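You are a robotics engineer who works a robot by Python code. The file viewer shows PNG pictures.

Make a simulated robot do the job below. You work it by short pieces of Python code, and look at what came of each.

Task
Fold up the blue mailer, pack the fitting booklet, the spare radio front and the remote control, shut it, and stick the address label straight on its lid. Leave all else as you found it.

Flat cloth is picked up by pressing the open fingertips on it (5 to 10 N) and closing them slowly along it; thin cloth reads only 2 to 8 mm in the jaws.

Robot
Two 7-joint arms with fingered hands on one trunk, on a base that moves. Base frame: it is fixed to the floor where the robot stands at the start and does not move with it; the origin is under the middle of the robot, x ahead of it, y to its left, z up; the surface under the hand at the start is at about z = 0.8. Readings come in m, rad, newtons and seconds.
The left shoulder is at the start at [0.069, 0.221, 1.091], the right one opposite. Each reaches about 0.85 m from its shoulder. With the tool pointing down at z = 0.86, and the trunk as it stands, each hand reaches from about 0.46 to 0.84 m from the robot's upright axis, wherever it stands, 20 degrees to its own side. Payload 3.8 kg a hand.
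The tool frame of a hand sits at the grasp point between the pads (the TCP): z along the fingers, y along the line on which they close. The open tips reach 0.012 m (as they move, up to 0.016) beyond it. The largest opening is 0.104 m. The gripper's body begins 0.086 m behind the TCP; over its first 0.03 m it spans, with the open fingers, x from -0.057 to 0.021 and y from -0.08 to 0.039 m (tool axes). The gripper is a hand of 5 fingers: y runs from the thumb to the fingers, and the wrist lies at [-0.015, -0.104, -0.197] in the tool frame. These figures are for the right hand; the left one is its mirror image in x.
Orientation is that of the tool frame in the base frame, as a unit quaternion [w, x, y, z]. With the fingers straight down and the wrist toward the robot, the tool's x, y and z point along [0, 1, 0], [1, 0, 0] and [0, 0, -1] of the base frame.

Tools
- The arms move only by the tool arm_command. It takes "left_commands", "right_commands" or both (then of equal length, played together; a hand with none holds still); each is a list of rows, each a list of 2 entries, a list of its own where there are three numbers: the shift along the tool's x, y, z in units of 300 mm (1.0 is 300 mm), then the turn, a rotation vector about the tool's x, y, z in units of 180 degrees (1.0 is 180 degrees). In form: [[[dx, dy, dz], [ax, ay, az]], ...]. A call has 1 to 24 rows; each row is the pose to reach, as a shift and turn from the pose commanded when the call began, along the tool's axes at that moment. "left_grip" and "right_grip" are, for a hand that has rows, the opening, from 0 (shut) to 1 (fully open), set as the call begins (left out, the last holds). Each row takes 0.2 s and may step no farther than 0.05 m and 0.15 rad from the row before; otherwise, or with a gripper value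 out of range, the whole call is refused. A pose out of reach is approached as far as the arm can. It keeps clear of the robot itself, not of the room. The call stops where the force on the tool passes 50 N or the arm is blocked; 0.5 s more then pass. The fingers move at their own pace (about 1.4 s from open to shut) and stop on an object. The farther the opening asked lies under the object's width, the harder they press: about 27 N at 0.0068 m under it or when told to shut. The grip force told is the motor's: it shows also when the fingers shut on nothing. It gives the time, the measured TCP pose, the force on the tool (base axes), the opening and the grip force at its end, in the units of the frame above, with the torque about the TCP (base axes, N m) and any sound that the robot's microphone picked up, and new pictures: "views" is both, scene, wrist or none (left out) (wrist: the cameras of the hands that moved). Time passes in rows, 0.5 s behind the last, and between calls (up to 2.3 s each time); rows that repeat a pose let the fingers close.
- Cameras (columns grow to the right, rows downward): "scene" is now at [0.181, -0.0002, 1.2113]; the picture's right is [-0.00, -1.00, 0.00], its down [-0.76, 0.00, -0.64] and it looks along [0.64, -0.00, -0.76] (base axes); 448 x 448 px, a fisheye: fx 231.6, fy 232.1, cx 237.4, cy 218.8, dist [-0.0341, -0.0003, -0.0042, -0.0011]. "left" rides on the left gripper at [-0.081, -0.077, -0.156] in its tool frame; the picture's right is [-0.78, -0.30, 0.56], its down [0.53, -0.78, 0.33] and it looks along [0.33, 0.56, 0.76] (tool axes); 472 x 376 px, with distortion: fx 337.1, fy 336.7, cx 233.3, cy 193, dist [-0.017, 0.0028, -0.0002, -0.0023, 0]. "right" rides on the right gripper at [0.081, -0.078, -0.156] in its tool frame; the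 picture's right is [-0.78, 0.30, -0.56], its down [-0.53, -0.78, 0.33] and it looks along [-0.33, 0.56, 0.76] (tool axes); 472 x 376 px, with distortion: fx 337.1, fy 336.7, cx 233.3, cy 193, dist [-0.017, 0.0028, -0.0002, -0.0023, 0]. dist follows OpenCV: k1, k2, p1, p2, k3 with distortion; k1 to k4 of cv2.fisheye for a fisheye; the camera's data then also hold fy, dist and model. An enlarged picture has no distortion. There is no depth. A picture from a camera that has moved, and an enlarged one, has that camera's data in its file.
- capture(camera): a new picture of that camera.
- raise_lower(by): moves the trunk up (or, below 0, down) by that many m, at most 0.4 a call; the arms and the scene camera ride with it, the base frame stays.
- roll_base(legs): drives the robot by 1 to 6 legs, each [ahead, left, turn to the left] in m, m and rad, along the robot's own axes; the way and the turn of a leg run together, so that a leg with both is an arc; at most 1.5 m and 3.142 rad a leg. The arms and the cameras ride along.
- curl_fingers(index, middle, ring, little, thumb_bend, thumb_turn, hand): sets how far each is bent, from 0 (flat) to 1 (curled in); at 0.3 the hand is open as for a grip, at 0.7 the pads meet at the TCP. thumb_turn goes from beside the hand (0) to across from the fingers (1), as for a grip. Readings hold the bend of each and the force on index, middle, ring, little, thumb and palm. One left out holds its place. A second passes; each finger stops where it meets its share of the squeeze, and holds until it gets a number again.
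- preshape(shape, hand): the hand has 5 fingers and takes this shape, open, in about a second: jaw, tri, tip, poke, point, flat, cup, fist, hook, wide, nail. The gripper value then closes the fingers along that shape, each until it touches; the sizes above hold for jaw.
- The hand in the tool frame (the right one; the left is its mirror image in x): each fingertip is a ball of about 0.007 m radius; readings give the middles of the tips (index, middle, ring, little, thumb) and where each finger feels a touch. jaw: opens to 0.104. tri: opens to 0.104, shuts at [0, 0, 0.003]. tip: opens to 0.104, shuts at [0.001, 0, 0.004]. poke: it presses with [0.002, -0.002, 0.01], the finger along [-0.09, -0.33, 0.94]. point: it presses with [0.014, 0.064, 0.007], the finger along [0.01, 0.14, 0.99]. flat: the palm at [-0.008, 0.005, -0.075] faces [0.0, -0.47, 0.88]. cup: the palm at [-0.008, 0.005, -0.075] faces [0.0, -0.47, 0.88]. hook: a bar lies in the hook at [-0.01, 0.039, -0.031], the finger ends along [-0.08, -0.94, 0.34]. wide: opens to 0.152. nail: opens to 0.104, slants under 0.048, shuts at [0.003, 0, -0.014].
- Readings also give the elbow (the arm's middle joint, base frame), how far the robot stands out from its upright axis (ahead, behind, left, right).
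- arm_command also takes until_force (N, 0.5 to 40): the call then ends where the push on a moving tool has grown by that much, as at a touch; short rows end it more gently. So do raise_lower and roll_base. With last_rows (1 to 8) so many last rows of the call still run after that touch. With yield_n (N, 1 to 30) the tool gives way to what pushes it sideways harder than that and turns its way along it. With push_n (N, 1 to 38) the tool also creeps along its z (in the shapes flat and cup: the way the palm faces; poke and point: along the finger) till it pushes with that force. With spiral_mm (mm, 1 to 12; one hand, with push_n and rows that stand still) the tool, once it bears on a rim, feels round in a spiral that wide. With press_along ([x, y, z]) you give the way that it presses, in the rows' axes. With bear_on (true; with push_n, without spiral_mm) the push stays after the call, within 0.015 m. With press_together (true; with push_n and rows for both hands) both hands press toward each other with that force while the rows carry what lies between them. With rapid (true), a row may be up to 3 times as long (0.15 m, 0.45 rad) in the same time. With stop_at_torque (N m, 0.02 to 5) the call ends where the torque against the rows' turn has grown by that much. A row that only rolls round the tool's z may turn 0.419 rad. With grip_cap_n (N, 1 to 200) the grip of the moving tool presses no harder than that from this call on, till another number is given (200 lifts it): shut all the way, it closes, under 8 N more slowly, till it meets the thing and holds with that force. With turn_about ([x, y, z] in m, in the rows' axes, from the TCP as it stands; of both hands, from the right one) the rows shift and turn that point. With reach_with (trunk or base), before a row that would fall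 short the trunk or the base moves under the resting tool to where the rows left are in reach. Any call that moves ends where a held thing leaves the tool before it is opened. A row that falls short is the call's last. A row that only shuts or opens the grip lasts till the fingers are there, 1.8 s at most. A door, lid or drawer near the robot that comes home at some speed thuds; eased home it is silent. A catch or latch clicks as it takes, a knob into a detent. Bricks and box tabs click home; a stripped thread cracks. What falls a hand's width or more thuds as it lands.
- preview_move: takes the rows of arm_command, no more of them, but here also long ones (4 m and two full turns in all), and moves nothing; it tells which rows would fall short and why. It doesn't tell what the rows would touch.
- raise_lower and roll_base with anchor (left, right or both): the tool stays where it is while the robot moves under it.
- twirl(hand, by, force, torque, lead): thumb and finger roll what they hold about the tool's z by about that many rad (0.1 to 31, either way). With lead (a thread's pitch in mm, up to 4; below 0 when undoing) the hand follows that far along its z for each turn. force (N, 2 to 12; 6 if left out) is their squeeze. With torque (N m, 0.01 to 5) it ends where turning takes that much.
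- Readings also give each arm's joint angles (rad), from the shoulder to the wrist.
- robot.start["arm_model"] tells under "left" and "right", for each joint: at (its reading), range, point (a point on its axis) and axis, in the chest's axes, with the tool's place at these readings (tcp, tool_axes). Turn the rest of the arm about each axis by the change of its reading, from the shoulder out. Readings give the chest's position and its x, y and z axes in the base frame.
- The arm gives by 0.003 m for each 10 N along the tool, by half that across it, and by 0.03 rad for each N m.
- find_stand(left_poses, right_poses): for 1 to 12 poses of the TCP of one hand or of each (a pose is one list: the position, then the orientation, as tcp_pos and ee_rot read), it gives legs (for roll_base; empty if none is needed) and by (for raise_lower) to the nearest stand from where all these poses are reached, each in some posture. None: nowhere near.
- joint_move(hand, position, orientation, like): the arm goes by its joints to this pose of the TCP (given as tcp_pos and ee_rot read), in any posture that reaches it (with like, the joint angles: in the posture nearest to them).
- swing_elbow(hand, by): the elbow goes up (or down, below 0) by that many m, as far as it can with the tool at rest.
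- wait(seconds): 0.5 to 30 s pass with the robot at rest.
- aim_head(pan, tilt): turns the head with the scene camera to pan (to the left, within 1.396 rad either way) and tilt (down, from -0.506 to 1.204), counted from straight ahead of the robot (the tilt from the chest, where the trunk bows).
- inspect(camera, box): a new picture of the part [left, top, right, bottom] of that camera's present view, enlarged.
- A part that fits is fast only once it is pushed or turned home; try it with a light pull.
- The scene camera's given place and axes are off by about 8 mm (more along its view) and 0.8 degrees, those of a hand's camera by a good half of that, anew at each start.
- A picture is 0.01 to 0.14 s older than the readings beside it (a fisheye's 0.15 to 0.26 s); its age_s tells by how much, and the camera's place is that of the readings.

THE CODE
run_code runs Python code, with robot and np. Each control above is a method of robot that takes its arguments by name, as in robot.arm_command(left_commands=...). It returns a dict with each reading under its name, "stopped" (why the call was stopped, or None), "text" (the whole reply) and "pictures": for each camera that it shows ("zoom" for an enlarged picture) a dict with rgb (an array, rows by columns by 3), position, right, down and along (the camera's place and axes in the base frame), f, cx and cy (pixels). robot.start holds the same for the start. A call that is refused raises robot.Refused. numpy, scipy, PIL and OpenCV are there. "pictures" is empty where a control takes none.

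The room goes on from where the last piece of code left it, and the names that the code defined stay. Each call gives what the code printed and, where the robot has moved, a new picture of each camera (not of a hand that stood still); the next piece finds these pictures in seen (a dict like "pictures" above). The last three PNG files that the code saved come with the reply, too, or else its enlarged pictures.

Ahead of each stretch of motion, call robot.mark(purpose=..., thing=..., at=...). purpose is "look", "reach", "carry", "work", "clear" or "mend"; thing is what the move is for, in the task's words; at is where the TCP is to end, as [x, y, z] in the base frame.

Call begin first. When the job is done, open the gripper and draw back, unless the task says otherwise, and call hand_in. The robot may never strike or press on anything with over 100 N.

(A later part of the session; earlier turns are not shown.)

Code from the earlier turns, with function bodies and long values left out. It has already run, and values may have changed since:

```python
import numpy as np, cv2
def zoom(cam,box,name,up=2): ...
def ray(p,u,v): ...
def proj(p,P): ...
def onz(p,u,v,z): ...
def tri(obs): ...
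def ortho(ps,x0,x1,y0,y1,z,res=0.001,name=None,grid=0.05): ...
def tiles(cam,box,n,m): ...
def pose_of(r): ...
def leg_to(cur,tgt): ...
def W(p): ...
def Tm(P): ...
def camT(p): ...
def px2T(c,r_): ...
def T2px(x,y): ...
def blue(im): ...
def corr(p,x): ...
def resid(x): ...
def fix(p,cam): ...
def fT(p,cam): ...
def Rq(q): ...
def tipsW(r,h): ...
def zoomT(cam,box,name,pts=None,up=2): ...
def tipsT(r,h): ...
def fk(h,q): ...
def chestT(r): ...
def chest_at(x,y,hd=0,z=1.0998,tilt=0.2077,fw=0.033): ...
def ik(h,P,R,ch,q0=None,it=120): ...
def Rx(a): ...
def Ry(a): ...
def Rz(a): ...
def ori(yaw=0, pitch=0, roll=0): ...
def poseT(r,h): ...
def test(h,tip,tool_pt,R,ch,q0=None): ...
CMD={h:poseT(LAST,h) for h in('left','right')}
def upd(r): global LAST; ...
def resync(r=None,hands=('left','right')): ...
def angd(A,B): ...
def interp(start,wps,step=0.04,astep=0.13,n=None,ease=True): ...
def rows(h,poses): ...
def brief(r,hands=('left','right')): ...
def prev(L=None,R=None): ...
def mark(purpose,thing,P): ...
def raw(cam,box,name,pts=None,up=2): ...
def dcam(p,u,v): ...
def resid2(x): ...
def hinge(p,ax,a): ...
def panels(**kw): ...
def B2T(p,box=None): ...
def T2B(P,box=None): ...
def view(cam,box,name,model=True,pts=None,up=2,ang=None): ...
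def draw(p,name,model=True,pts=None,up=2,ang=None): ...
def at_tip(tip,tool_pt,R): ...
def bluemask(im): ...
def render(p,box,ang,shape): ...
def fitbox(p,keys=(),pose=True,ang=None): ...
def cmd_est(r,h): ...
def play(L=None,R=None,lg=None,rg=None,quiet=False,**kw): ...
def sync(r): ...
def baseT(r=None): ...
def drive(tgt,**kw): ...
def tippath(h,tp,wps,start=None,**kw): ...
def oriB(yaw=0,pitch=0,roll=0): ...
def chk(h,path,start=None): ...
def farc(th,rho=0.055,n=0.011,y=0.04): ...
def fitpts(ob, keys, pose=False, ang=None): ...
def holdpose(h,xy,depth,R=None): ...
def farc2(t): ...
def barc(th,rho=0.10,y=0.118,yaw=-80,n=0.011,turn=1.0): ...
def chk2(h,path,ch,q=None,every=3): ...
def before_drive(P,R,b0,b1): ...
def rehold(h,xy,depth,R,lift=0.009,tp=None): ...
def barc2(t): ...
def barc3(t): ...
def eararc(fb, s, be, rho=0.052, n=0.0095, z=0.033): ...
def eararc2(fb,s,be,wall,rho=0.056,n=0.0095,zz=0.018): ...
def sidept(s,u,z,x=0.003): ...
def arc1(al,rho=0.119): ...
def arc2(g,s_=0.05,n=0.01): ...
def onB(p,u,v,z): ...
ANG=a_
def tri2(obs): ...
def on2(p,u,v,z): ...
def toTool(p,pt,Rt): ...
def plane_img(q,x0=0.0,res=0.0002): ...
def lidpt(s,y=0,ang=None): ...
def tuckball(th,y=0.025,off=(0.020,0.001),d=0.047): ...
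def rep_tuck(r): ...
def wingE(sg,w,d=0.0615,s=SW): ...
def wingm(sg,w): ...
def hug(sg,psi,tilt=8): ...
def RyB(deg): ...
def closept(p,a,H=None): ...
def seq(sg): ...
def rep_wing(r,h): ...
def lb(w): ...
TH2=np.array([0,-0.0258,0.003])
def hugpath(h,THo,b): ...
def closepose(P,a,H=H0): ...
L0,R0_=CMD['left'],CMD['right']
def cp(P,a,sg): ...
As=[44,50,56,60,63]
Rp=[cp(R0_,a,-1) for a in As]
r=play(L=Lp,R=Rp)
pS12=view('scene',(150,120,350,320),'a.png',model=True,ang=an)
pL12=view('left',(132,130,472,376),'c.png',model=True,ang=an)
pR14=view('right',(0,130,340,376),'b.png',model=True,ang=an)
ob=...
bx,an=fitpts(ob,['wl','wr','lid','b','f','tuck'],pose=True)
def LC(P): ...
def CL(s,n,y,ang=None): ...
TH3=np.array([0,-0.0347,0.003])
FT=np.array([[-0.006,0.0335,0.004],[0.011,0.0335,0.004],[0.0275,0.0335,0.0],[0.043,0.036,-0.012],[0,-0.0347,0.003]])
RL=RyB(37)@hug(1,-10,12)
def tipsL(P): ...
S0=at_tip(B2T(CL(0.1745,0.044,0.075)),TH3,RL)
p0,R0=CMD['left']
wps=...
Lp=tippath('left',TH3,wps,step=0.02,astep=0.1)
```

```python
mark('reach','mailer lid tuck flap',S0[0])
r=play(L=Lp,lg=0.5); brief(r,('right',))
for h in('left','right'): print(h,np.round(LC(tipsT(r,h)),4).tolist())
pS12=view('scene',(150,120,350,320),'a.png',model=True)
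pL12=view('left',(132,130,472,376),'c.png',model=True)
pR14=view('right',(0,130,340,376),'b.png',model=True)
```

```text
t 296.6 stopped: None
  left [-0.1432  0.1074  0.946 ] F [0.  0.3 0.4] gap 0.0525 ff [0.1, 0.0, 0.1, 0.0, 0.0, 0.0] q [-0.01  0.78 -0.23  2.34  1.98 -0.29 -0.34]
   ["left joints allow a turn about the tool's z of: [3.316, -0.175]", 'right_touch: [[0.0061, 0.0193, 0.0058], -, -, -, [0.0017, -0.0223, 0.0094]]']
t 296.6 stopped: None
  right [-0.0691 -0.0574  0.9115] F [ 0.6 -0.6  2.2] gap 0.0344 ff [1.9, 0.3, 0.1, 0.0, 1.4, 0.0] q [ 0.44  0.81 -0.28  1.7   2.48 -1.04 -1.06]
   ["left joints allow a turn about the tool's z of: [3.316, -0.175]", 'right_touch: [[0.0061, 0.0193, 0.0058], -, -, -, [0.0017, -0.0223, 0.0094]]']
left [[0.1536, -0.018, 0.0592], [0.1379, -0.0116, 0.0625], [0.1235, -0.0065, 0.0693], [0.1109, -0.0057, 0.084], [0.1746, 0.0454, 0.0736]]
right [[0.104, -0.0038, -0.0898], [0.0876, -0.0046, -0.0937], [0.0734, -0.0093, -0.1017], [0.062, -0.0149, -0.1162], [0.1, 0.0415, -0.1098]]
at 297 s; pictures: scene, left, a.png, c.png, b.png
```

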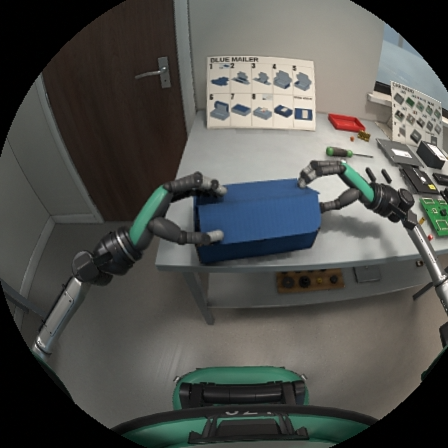

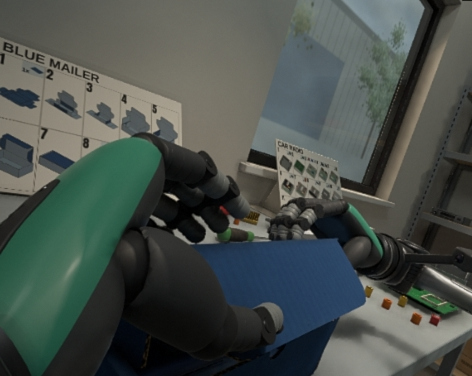

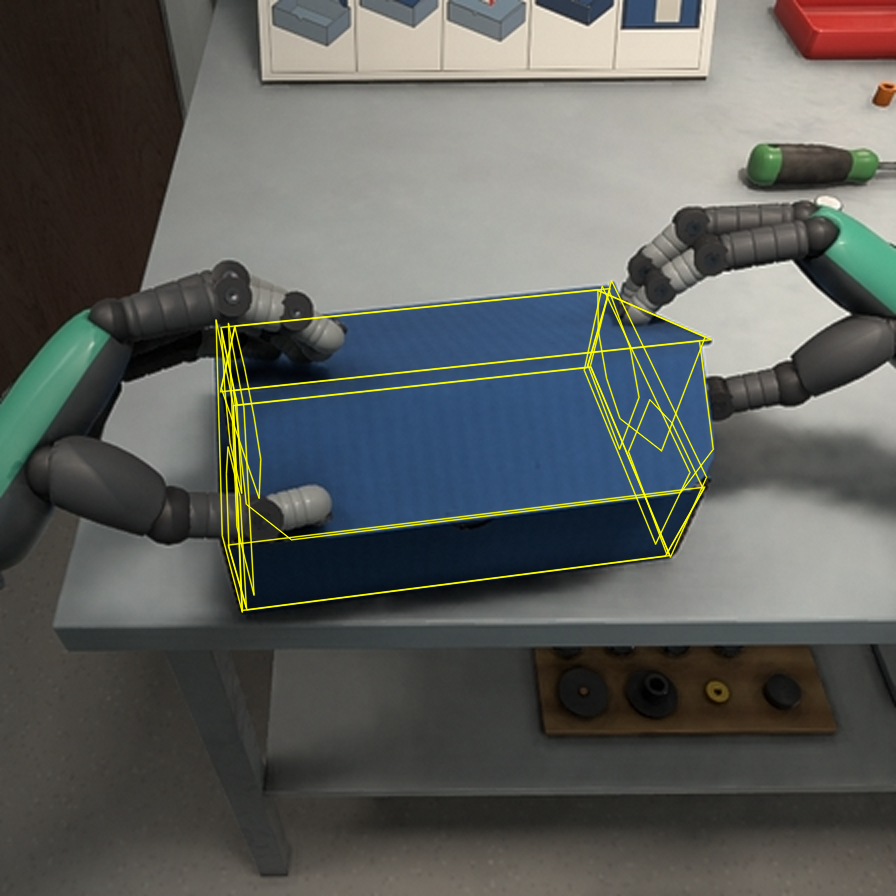

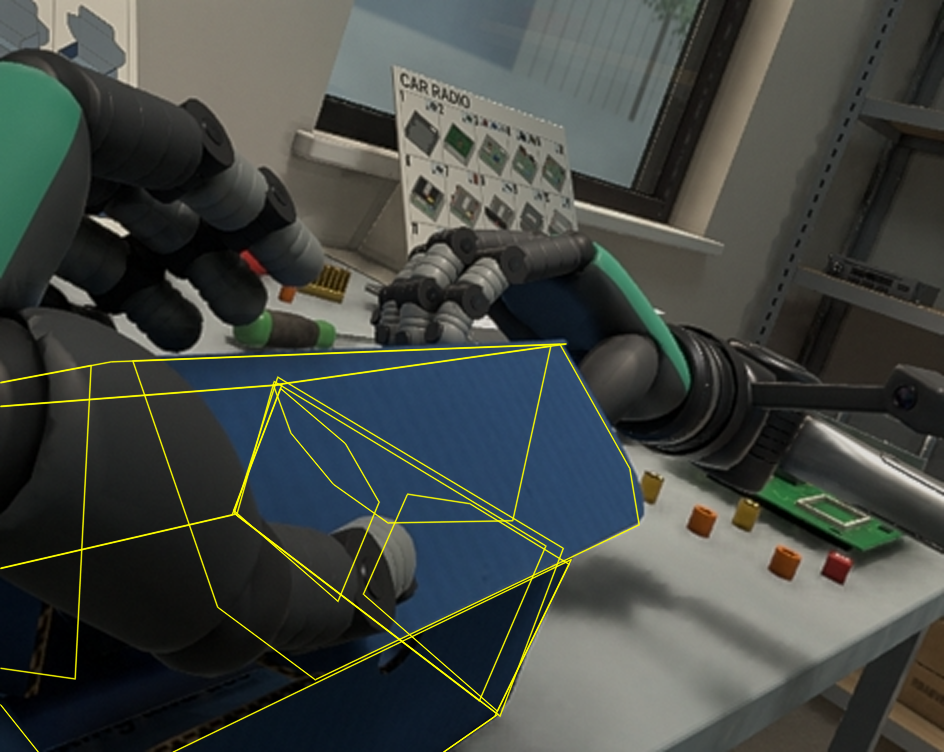

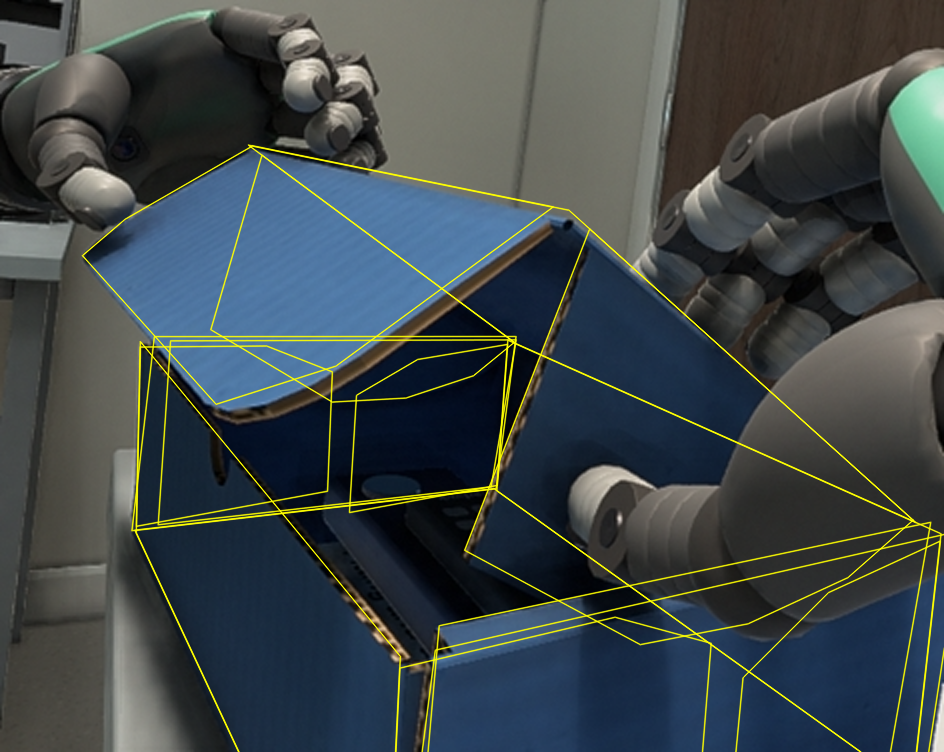

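```python
IX=np.array([0.006,0.0245,0.004])
p0,R0=CMD['right']; i0=T2B(p0+R0@IX); print(i0)
RB=oriB(97,20)
wps=[(B2T(i0+[0.003,-0.018,0.010]),R0),(B2T(i0+[0.045,-0.02,0.04]),oriB(105,52)),(B2T([0.10,-0.03,0.135]),oriB(99,28)),(B2T([0.095,0.035,0.075]),RB),(B2T([0.0835,0.045,0.052]),RB)]
Rp=tippath('right',IX,wps,step=0.035,astep=0.12)
for P,R_ in Rp: print('thumb',np.round(T2B(P+R_@TH2),3),np.round(LC(P+R_@TH2)[1],3),'thenar',np.round(T2B(P+R_@[0,-0.04,-0.05]),3),'cam',np.round(T2B(P+R_@[0.081,-0.078,-0.156]),3))
chk('right',Rp); prev(R=Rp)
```

```text
[-0.0163 -0.0875  0.1308]
thumb [-0.035 -0.119  0.096] 0.033 thenar [-0.046 -0.172  0.108] cam [-0.142 -0.257  0.161]
thumb [-0.026 -0.128  0.102] 0.023 thenar [-0.034 -0.181  0.115] cam [-0.126 -0.271  0.164]
thumb [-0.015 -0.13   0.106] 0.014 thenar [-0.019 -0.183  0.12 ] cam [-0.106 -0.281  0.165]
thumb [-0.004 -0.133  0.11 ] 0.004 thenar [-0.004 -0.185  0.125] cam [-0.085 -0.29   0.167]
thumb [ 0.008 -0.134  0.115] -0.006 thenar [ 0.011 -0.187  0.131] cam [-0.064 -0.297  0.171]
thumb [ 0.019 -0.136  0.12 ] -0.016 thenar [ 0.026 -0.187  0.138] cam [-0.042 -0.302  0.175]
thumb [ 0.031 -0.136  0.126] -0.027 thenar [ 0.041 -0.187  0.145] cam [-0.019 -0.307  0.181]
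thumb [ 0.042 -0.137  0.131] -0.038 thenar [ 0.055 -0.185  0.153] cam [ 0.004 -0.309  0.188]
thumb [ 0.06  -0.122  0.126] -0.043 thenar [ 0.072 -0.168  0.153] cam [ 0.017 -0.287  0.199]
thumb [ 0.079 -0.105  0.121] -0.048 thenar [ 0.088 -0.149  0.153] cam [ 0.029 -0.261  0.21 ]
thumb [ 0.097 -0.089  0.116] -0.053 thenar [ 0.105 -0.129  0.153] cam [ 0.041 -0.232  0.22 ]
thumb [ 0.113 -0.071  0.11 ] -0.055 thenar [ 0.118 -0.107  0.15 ] cam [ 0.051 -0.202  0.226]
thumb [ 0.11  -0.048  0.09 ] -0.037 thenar [ 0.115 -0.082  0.132] cam [ 0.046 -0.172  0.213]
thumb [ 0.108 -0.025  0.07 ] -0.019 thenar [ 0.112 -0.057  0.114] cam [ 0.042 -0.141  0.198]
thumb [ 0.101 -0.007  0.047] 0.004 thenar [ 0.105 -0.038  0.092] cam [ 0.033 -0.119  0.179]
thumb [ 0.095 -0.002  0.036] 0.017 thenar [ 0.099 -0.033  0.081] cam [ 0.027 -0.114  0.167]
right 16 rows; max step 0.032 ang 0.113 ikerr 0.0003 q [ 1.33  0.25 -0.89  0.89  1.85 -1.47 -1.37] elbow [-0.22 -0.2   0.98] wrist [ 0.09 -0.07  1.  ]
every row is in reach
right fingertips at the last pose, as now bent (base frame): [[0.637, 0.641, 0.853], [0.654, 0.641, 0.853], [0.67, 0.641, 0.858], [0.686, 0.638, 0.869], [0.643, 0.594, 0.837]]
at 297 s; pictures: scene
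```

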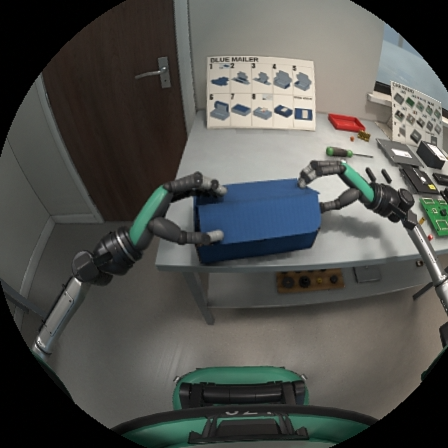

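```python
mark('reach','blue mailer back wall',Rp[-1][0])
r=play(R=Rp); brief(r,('left',))
print(np.round(LC(tipsT(r,'left')),4).tolist()); print(np.round(T2B(tipsT(r,'right')),4).tolist())
pS12=view('scene',(150,120,350,320),'a.png',model=True)
pL12=view('left',(132,130,472,376),'c.png',model=True)
pR14=view('right',(0,0,472,376),'b.png',model=True)
```

```text
off target right [-0.0014 -0.0001 -0.0027] 0.005
t 300.2 stopped: None
  right [0.0283 0.082  0.8479] F [-0.2  0.9  0. ] gap 0.0333 ff [0.1, 0.0, 0.0, 0.1, 0.0, 0.0] q [ 1.31  0.22 -0.82  0.88  1.79 -1.5  -1.37]
   ["right joints allow a turn about the tool's z of: [3.84, -0.349]", 'left_touch: [-, -, [0.0283, 0.0277, 0.0018], [0.0451, 0.0313, -0.0105], -]']
t 300.2 stopped: None
  left [-0.1434  0.1078  0.9464] F [1.2 0.6 1.2] gap 0.0525 ff [0.0, 0.1, 0.9, 0.8, 0.0, 0.1] q [-0.01  0.78 -0.23  2.34  1.98 -0.29 -0.35]
   ["right joints allow a turn about the tool's z of: [3.84, -0.349]", 'left_touch: [-, -, [0.0283, 0.0277, 0.0018], [0.0451, 0.0313, -0.0105], -]']
[[0.154, -0.0183, 0.0598], [0.1383, -0.0119, 0.063], [0.1239, -0.0084, 0.0697], [0.1096, -0.0068, 0.0844], [0.1749, 0.0452, 0.074]]
[[0.0819, 0.0442, 0.0489], [0.0986, 0.0465, 0.0482], [0.1146, 0.0489, 0.0534], [0.1301, 0.0473, 0.0649], [0.0939, -0.0007, 0.0336]]
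at 300 s; pictures: scene, right, a.png, c.png, b.png
```

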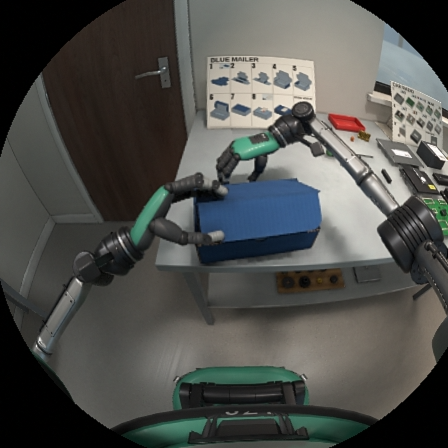

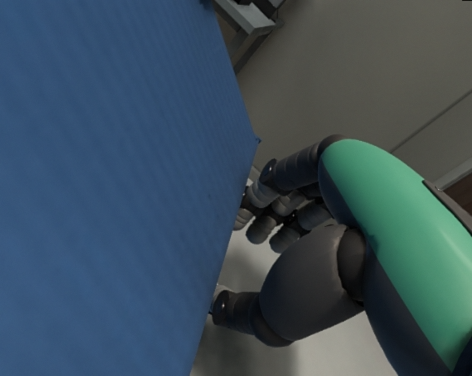

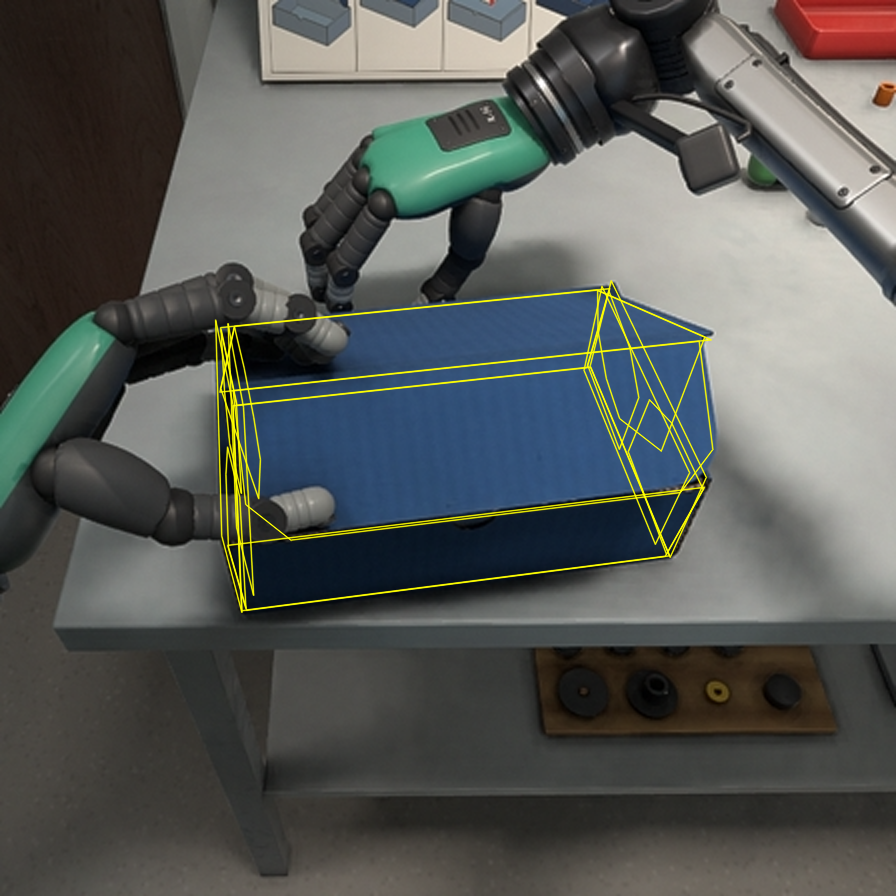

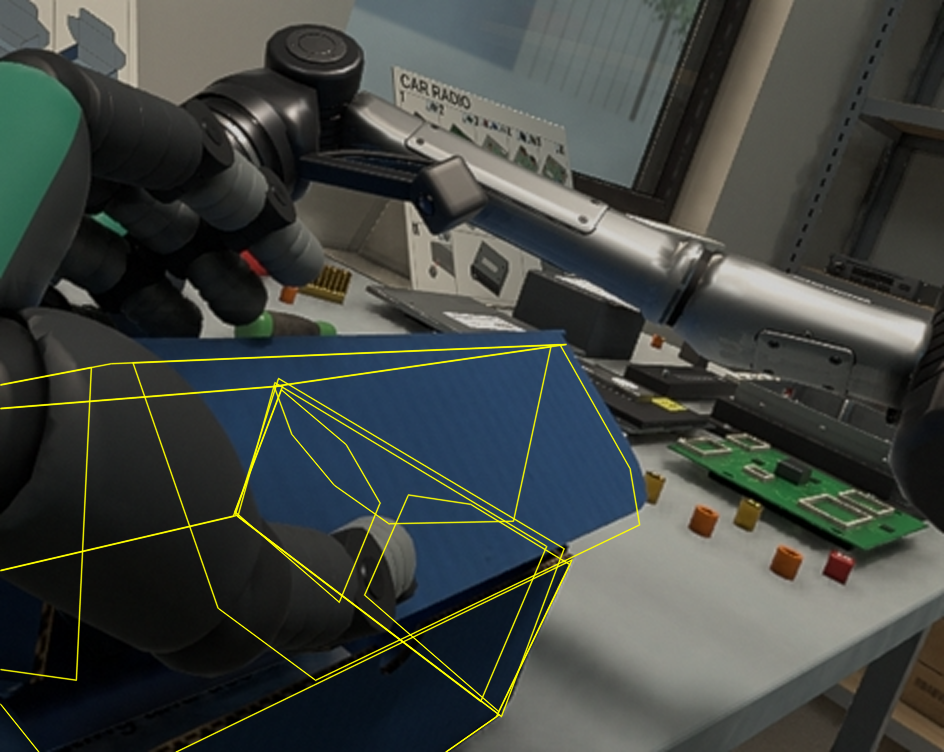

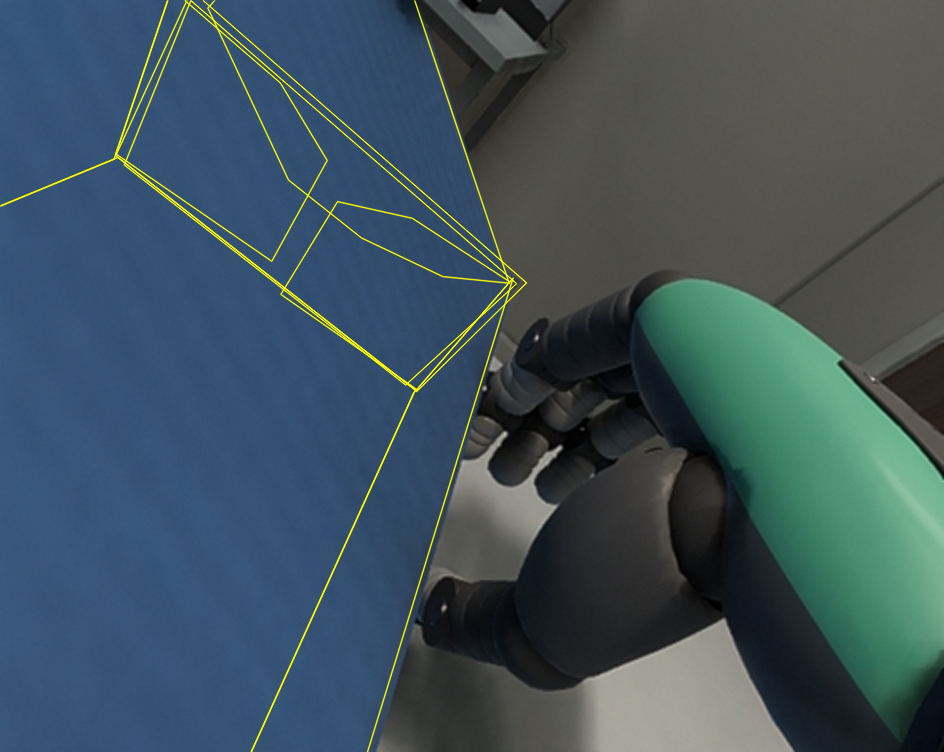

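```python
wps=[(B2T(CL(0.158,0.0455,0.075)),RL),(B2T(CL(0.136,0.0465,0.075)),RL)]
Lp=tippath('left',TH3,wps,n=7,ease=False)
mark('work','mailer lid tuck flap',Lp[-1][0])
r=play(L=Lp); brief(r,('right',))
print(np.round(LC(tipsT(r,'left')),4).tolist()); print(np.round(T2B(tipsT(r,'right')),4).tolist())
an=dict(ANG,tuck=103)
pS12=view('scene',(180,170,330,290),'a.png',model=False)
pL12=view('left',(132,160,432,376),'c.png',model=False)
draw(pL12,'b.png',ang=an)
```

```text
t 302.1 stopped: None
  left [-0.1138  0.114   0.9254] F [-3.9  1.   4.1] gap 0.0487 ff [0.1, 0.1, 1.1, 1.1, 3.5, 0.0] q [ 0.06  0.67 -0.24  2.2   2.01 -0.4  -0.42]
   ["left joints allow a turn about the tool's z of: [3.142, -0.175]", 'left_touch: [-, -, [0.0292, 0.0287, 0.0022], [0.0441, 0.0314, -0.0105], [0.0029, -0.03, 0.0049]]', 'right_touch: [[0.0135, 0.0334, -0.0113], -, -, -, -]']
t 302.1 stopped: None
  right [0.0291 0.0803 0.8495] F [ 3.  -0.5 -0.3] gap 0.0347 ff [2.5, 0.0, 0.0, 0.1, 0.1, 0.0] q [ 1.31  0.22 -0.82  0.88  1.79 -1.5  -1.37]
   ["left joints allow a turn about the tool's z of: [3.142, -0.175]", 'left_touch: [-, -, [0.0292, 0.0287, 0.0022], [0.0441, 0.0314, -0.0105], [0.0029, -0.03, 0.0049]]', 'right_touch: [[0.0135, 0.0334, -0.0113], -, -, -, -]']
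[[0.1186, -0.0125, 0.0628], [0.1039, -0.0061, 0.0665], [0.0873, -0.006, 0.0716], [0.0749, -0.0049, 0.0857], [0.1408, 0.0458, 0.0746]]
[[0.0822, 0.0416, 0.0517], [0.0991, 0.0447, 0.0498], [0.1151, 0.0471, 0.055], [0.1306, 0.0455, 0.0663], [0.0948, -0.0028, 0.0343]]
at 302 s; pictures: scene, left, a.png, c.png, b.png
```

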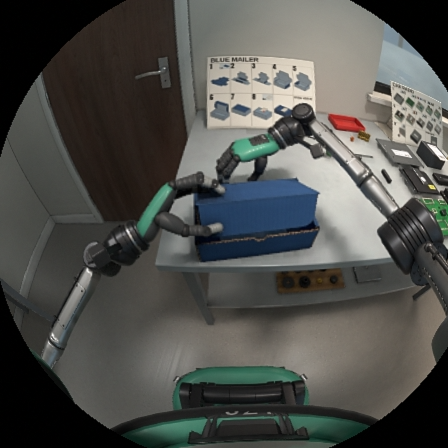

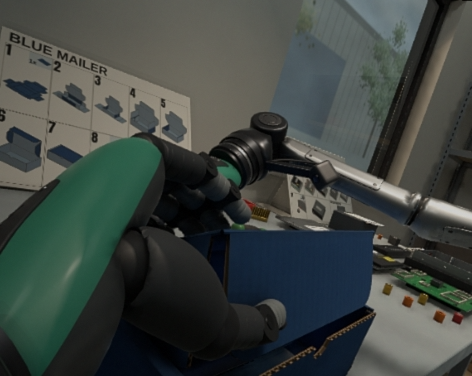

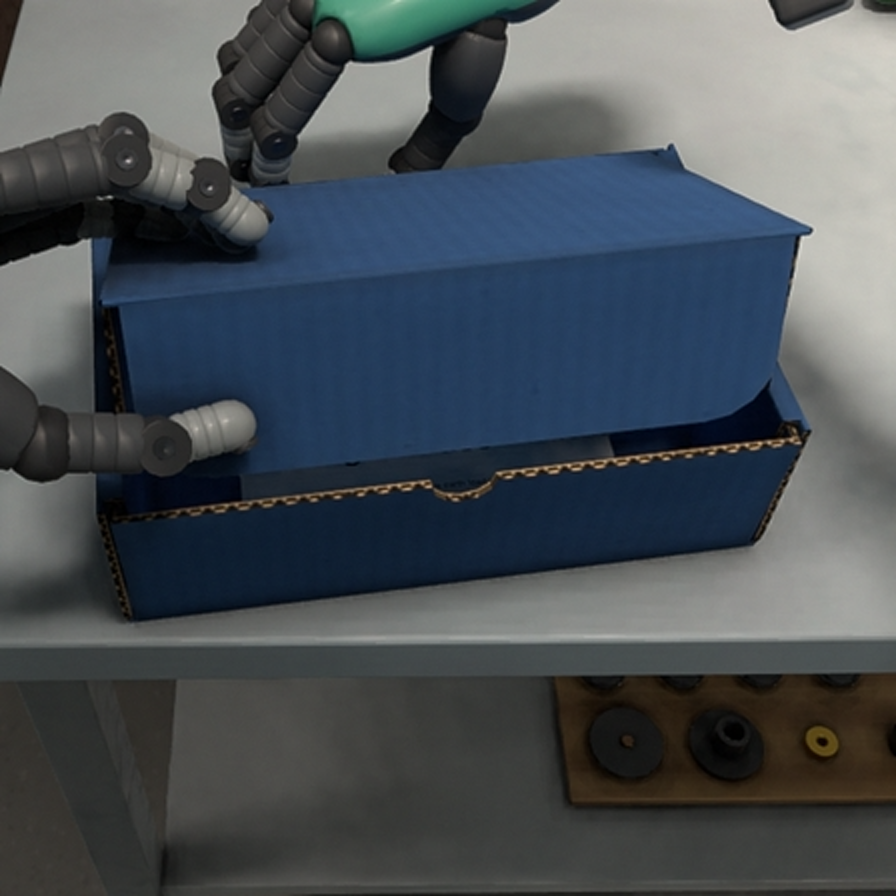

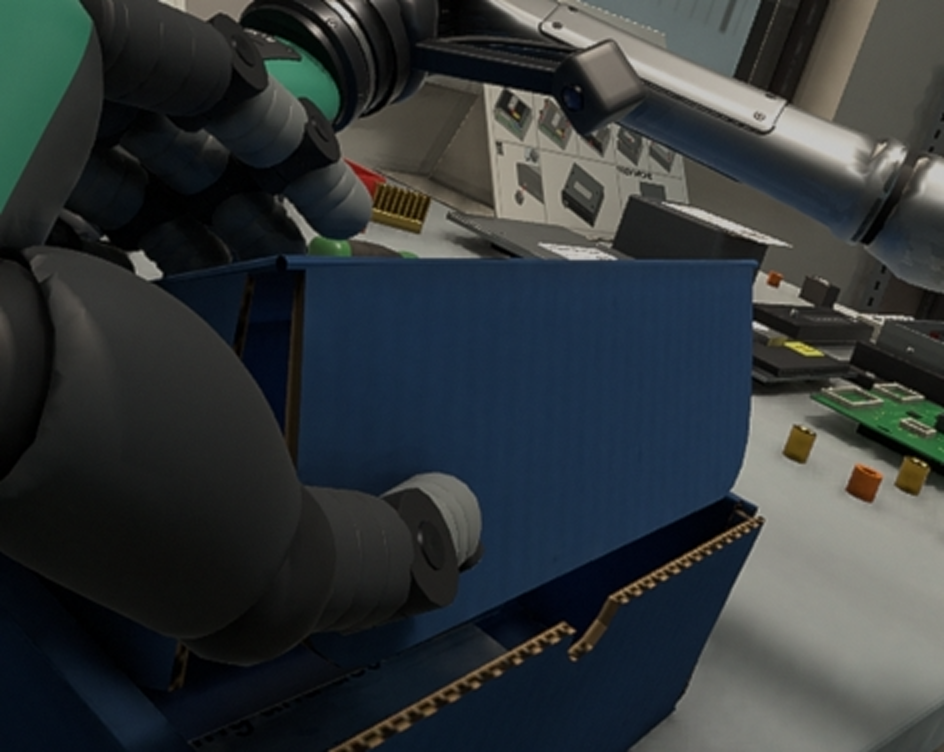

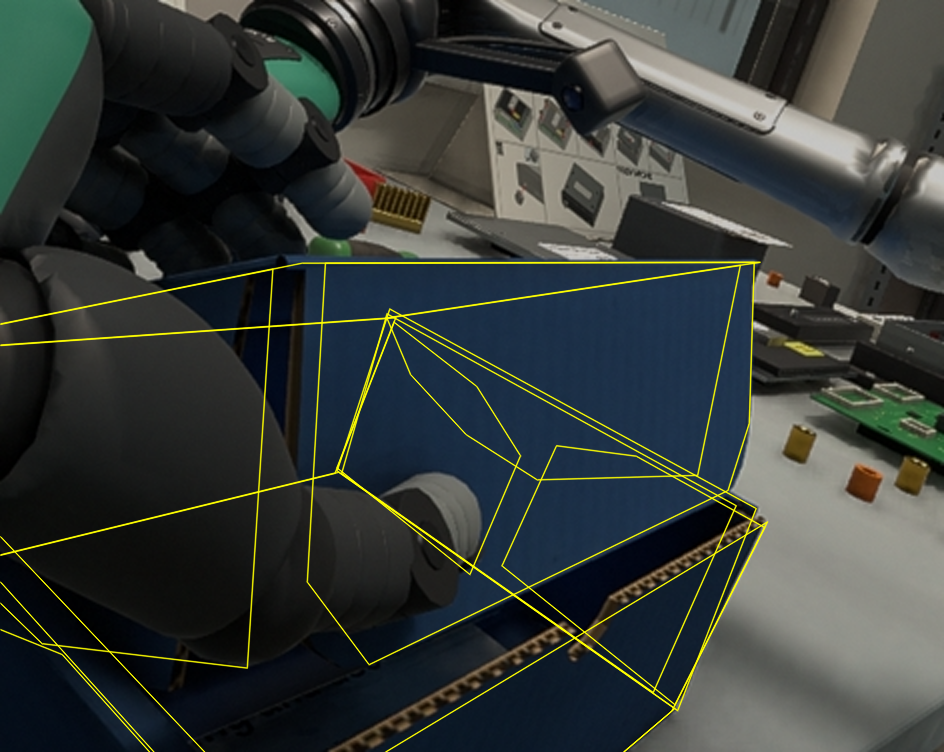

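```python
ob=[(pS12,104,303,'lid',2),(pL12,283,264,'lid',2),(pS12,812,231,'lid',3),(pL12,755,263,'lid',3),(pS12,112,519,'f',2),(pS12,799,438,'f',3),(pL12,756,520,'f',3),(pS12,130,617,'base',1),(pS12,754,542,'base',0),(pS12,722,418,'tuck',4),(pL12,724,497,'tuck',4),(pL12,355,668,'tuck',3),(pS12,672,150,'b',3)]
bx,an=fitpts(ob,['lid','b','f','tuck'],pose=True,ang=dict(ANG,tuck=103)); print(bx,an); BOX=np.array(bx); ANG.update(an)
PP=panels(**ANG); H=lidpt(0); print('a',ANG['lid']+ANG['b']-90,'hinge',H,'tuck tip',PP['tuck'][3],'r',np.linalg.norm((PP['tuck'][3]-H)[[0,2]]),'wall top',PP['f'][2],'dist',np.linalg.norm((PP['f'][2]-H)[[0,2]]))
print(np.round(T2B(tipsT(r,'left')),4).tolist())
draw(pS12,'a.png'); draw(pL12,'c.png')
```

```text
res [0.9 1.  0.2 1.3 1.3 1.1 1.9 0.4 0.1 1.4 0.7 0.8 1.4]
[-0.0576  0.0469  7.1695] {'f': 86.9, 'b': 92.0, 'lid': 58.0, 'wl': 97.6, 'bl': 90, 'fl': 90, 'sl': 90, 'pl': 90, 'il': 90, 'br': 90, 'fr': 90, 'sr': 90, 'pr': 90, 'ir': 90, 'tuck': 101.3, 'wr': 98.4}
a 60.0 hinge [0.072 0.    0.071] tuck tip [-0.074   0.085   0.0816] r 0.14637076784796987 wall top [-0.0783  0.1155  0.0709] dist 0.15036174368598532
[[-0.0271, 0.0642, 0.1427], [-0.0179, 0.068, 0.1296], [-0.0038, 0.0732, 0.121], [0.0062, 0.0874, 0.1136], [-0.0763, 0.0755, 0.1041]]
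at 302 s; pictures: a.png, c.png
```

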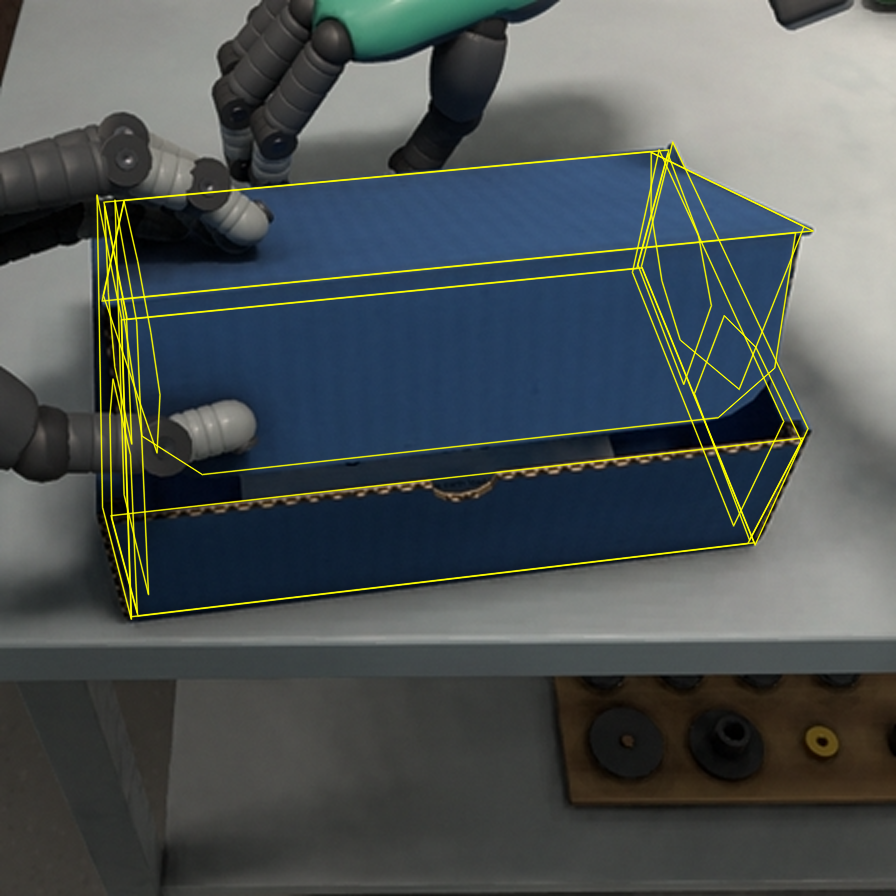

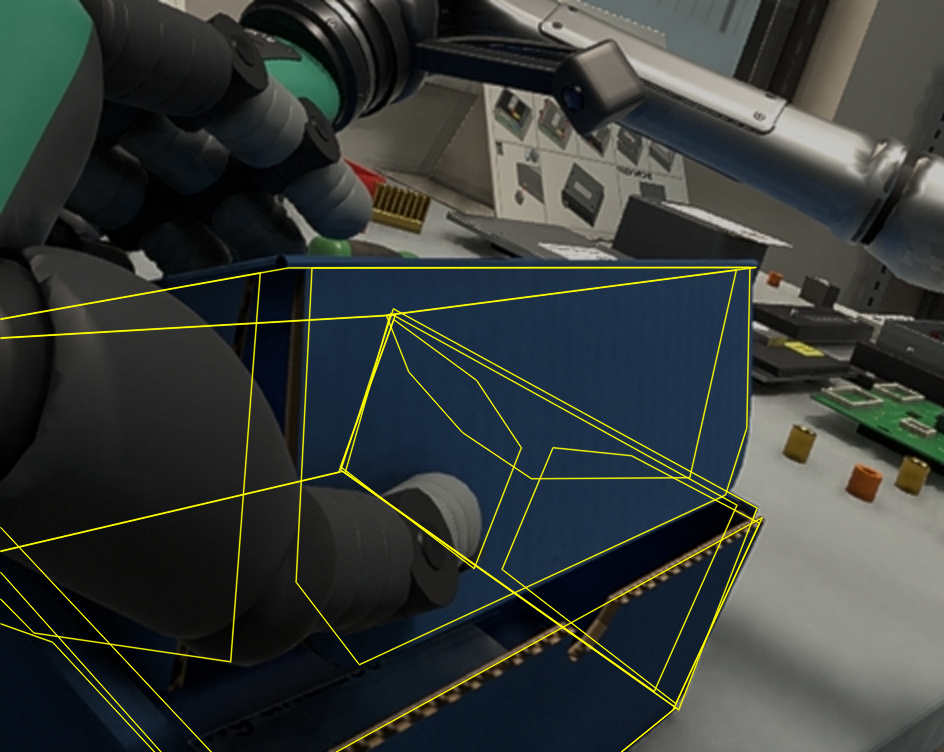

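```python
p0,R0=CMD['left']; H=lidpt(0); u=lidpt(1)-H
P1=(p0-Rz(BOX[2])@u*0.0035,R0)
def rotH(P,a): return (B2T(closept(T2B(P[0]),a,H)),RyB(a)@P[1])
Lp=[P1]+[rotH(P1,a) for a in(1.5,4,6.5,8.3)]
print(T2B(Lp[-1][0]+Lp[-1][1]@TH3))
r=play(L=Lp); brief(r,('right',))
print(np.round(T2B(tipsT(r,'left')),4).tolist())
pS12=view('scene',(180,170,330,290),'a.png',model=False)
pL12=view('left',(132,160,432,376),'c.png',model=False)
```

```text
[-0.0722  0.0759  0.0786]
  off target left [-0.0013 -0.0015 -0.0028] 0.013
t 303.7 stopped: None
  left [-0.1154  0.1127  0.9038] F [-2.9  1.5  3.3] gap 0.0506 ff [0.0, 0.1, 0.7, 1.0, 2.8, 0.1] q [-0.    0.49 -0.18  2.13  2.06 -0.56 -0.72]
   ["left joints allow a turn about the tool's z of: [2.967, -0.349]", 'left_touch: [-, -, [0.0294, 0.029, 0.0024], [0.0441, 0.0313, -0.0108], [0.002, -0.0315, 0.0043]]', 'right_touch: [[0.0138, 0.0336, -0.0112], -, -, -, -]']
t 303.7 stopped: None
  right [0.0293 0.08   0.8495] F [ 3.3 -0.7  1.1] gap 0.0344 ff [2.7, 0.0, 0.1, 0.1, 0.1, 0.0] q [ 1.31  0.22 -0.82  0.88  1.79 -1.5  -1.37]
   ["left joints allow a turn about the tool's z of: [2.967, -0.349]", 'left_touch: [-, -, [0.0294, 0.029, 0.0024], [0.0441, 0.0313, -0.0108], [0.002, -0.0315, 0.0043]]', 'right_touch: [[0.0138, 0.0336, -0.0112], -, -, -, -]']
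[[-0.0315, 0.062, 0.1254], [-0.0209, 0.0669, 0.1121], [-0.0049, 0.0723, 0.1048], [0.0067, 0.0867, 0.1007], [-0.0772, 0.0752, 0.0777]]
at 304 s; pictures: scene, left, a.png, c.png
```

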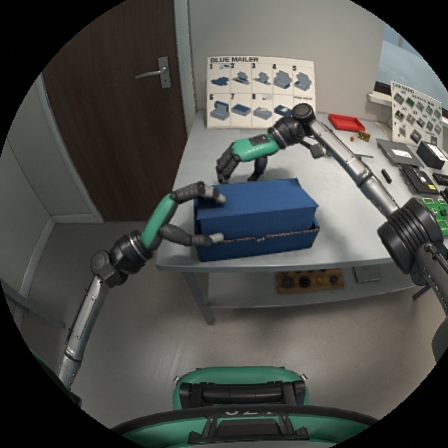

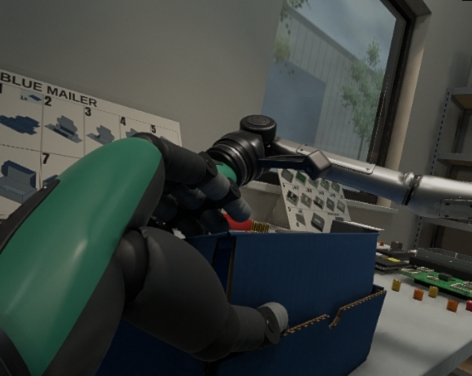

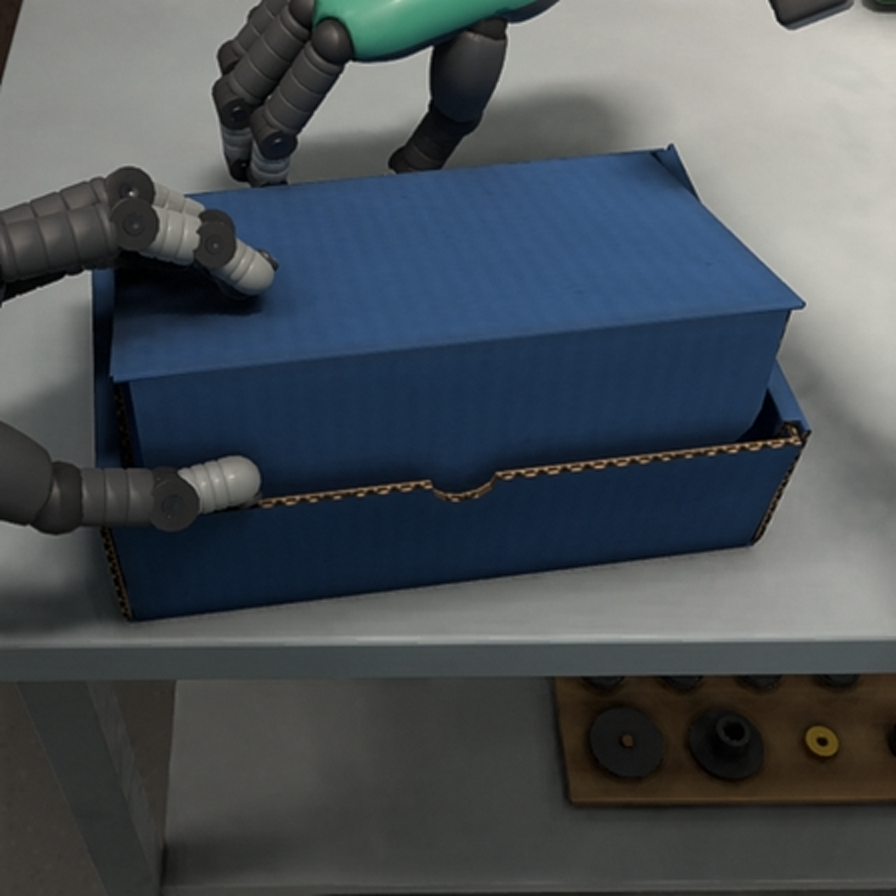

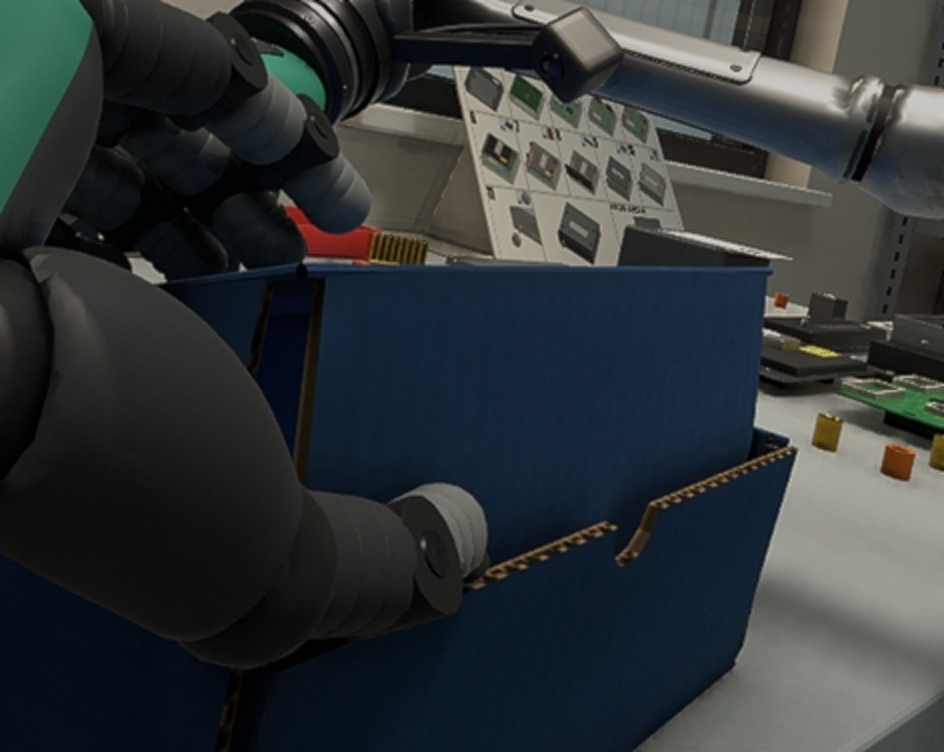

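```python
p0,R0=CMD['left']; R1=RyB(5)@R0
wps=[(B2T([-0.094,0.076,0.0805]),R0),(B2T([-0.094,0.076,0.066]),RyB(2)@R0),(B2T([-0.0885,0.076,0.050]),R1)]
Lp=tippath('left',TH3,wps,n=7,ease=False)
print(np.round(T2B(Lp[-1][0]+FT@R1.T),4)); chk('left',Lp)
mark('work','mailer lid',Lp[-1][0])
r=play(L=Lp); brief(r,('right',))
print(np.round(T2B(tipsT(r,'left')),4).tolist())
an=dict(ANG,lid=88,b=92,tuck=90,wl=90,wr=90,f=88)
pS12=view('scene',(180,170,330,290),'a.png',model=False)
pL12=view('left',(132,160,432,376),'c.png',model=False)
pR14=view('right',(0,0,472,376),'b.png',model=True,ang=an)
```

```text
[[-0.0484  0.0627  0.1039]
 [-0.0356  0.0662  0.0933]
 [-0.0233  0.0734  0.0841]
 [-0.0105  0.0877  0.0793]
 [-0.0885  0.076   0.05  ]]
left 7 rows; max step 0.008 ang 0.023 ikerr 0.0003 q [-0.09  0.39 -0.14  2.09  2.11 -0.68 -0.94] elbow [-0.54  0.4   0.82] wrist [-0.22  0.31  0.84]
  off target left [-0.0024  0.0021  0.0064] 0.011
t 305.7 stopped: None
  left [-0.1354  0.1139  0.8874] F [-4.4  0.2  8.7] gap 0.0501 ff [0.0, 0.0, 0.4, 3.0, 8.0, 0.0] q [-0.09  0.39 -0.13  2.1   2.1  -0.68 -0.92]
   ["left joints allow a turn about the tool's z of: [2.793, -0.524]", 'left_touch: [-, -, [0.0305, 0.0281, 0.0011], [0.0446, 0.0321, -0.011], [0.0022, -0.0294, 0.0023]]']
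t 305.7 stopped: None
  right [0.0278 0.0811 0.8497] F [ 0.5 -0.9  0.2] gap 0.0349 ff [0.0, 0.1, 0.0, 0.0, 0.0, 0.1] q [ 1.31  0.22 -0.82  0.88  1.79 -1.5  -1.37]
   ["left joints allow a turn about the tool's z of: [2.793, -0.524]", 'left_touch: [-, -, [0.0305, 0.0281, 0.0011], [0.0446, 0.0321, -0.011], [0.0022, -0.0294, 0.0023]]']
[[-0.0523, 0.0662, 0.1121], [-0.0382, 0.0691, 0.1012], [-0.0263, 0.0766, 0.0914], [-0.0144, 0.0905, 0.0875], [-0.0913, 0.0782, 0.0625]]
at 306 s; pictures: scene, left, a.png, c.png, b.png
```

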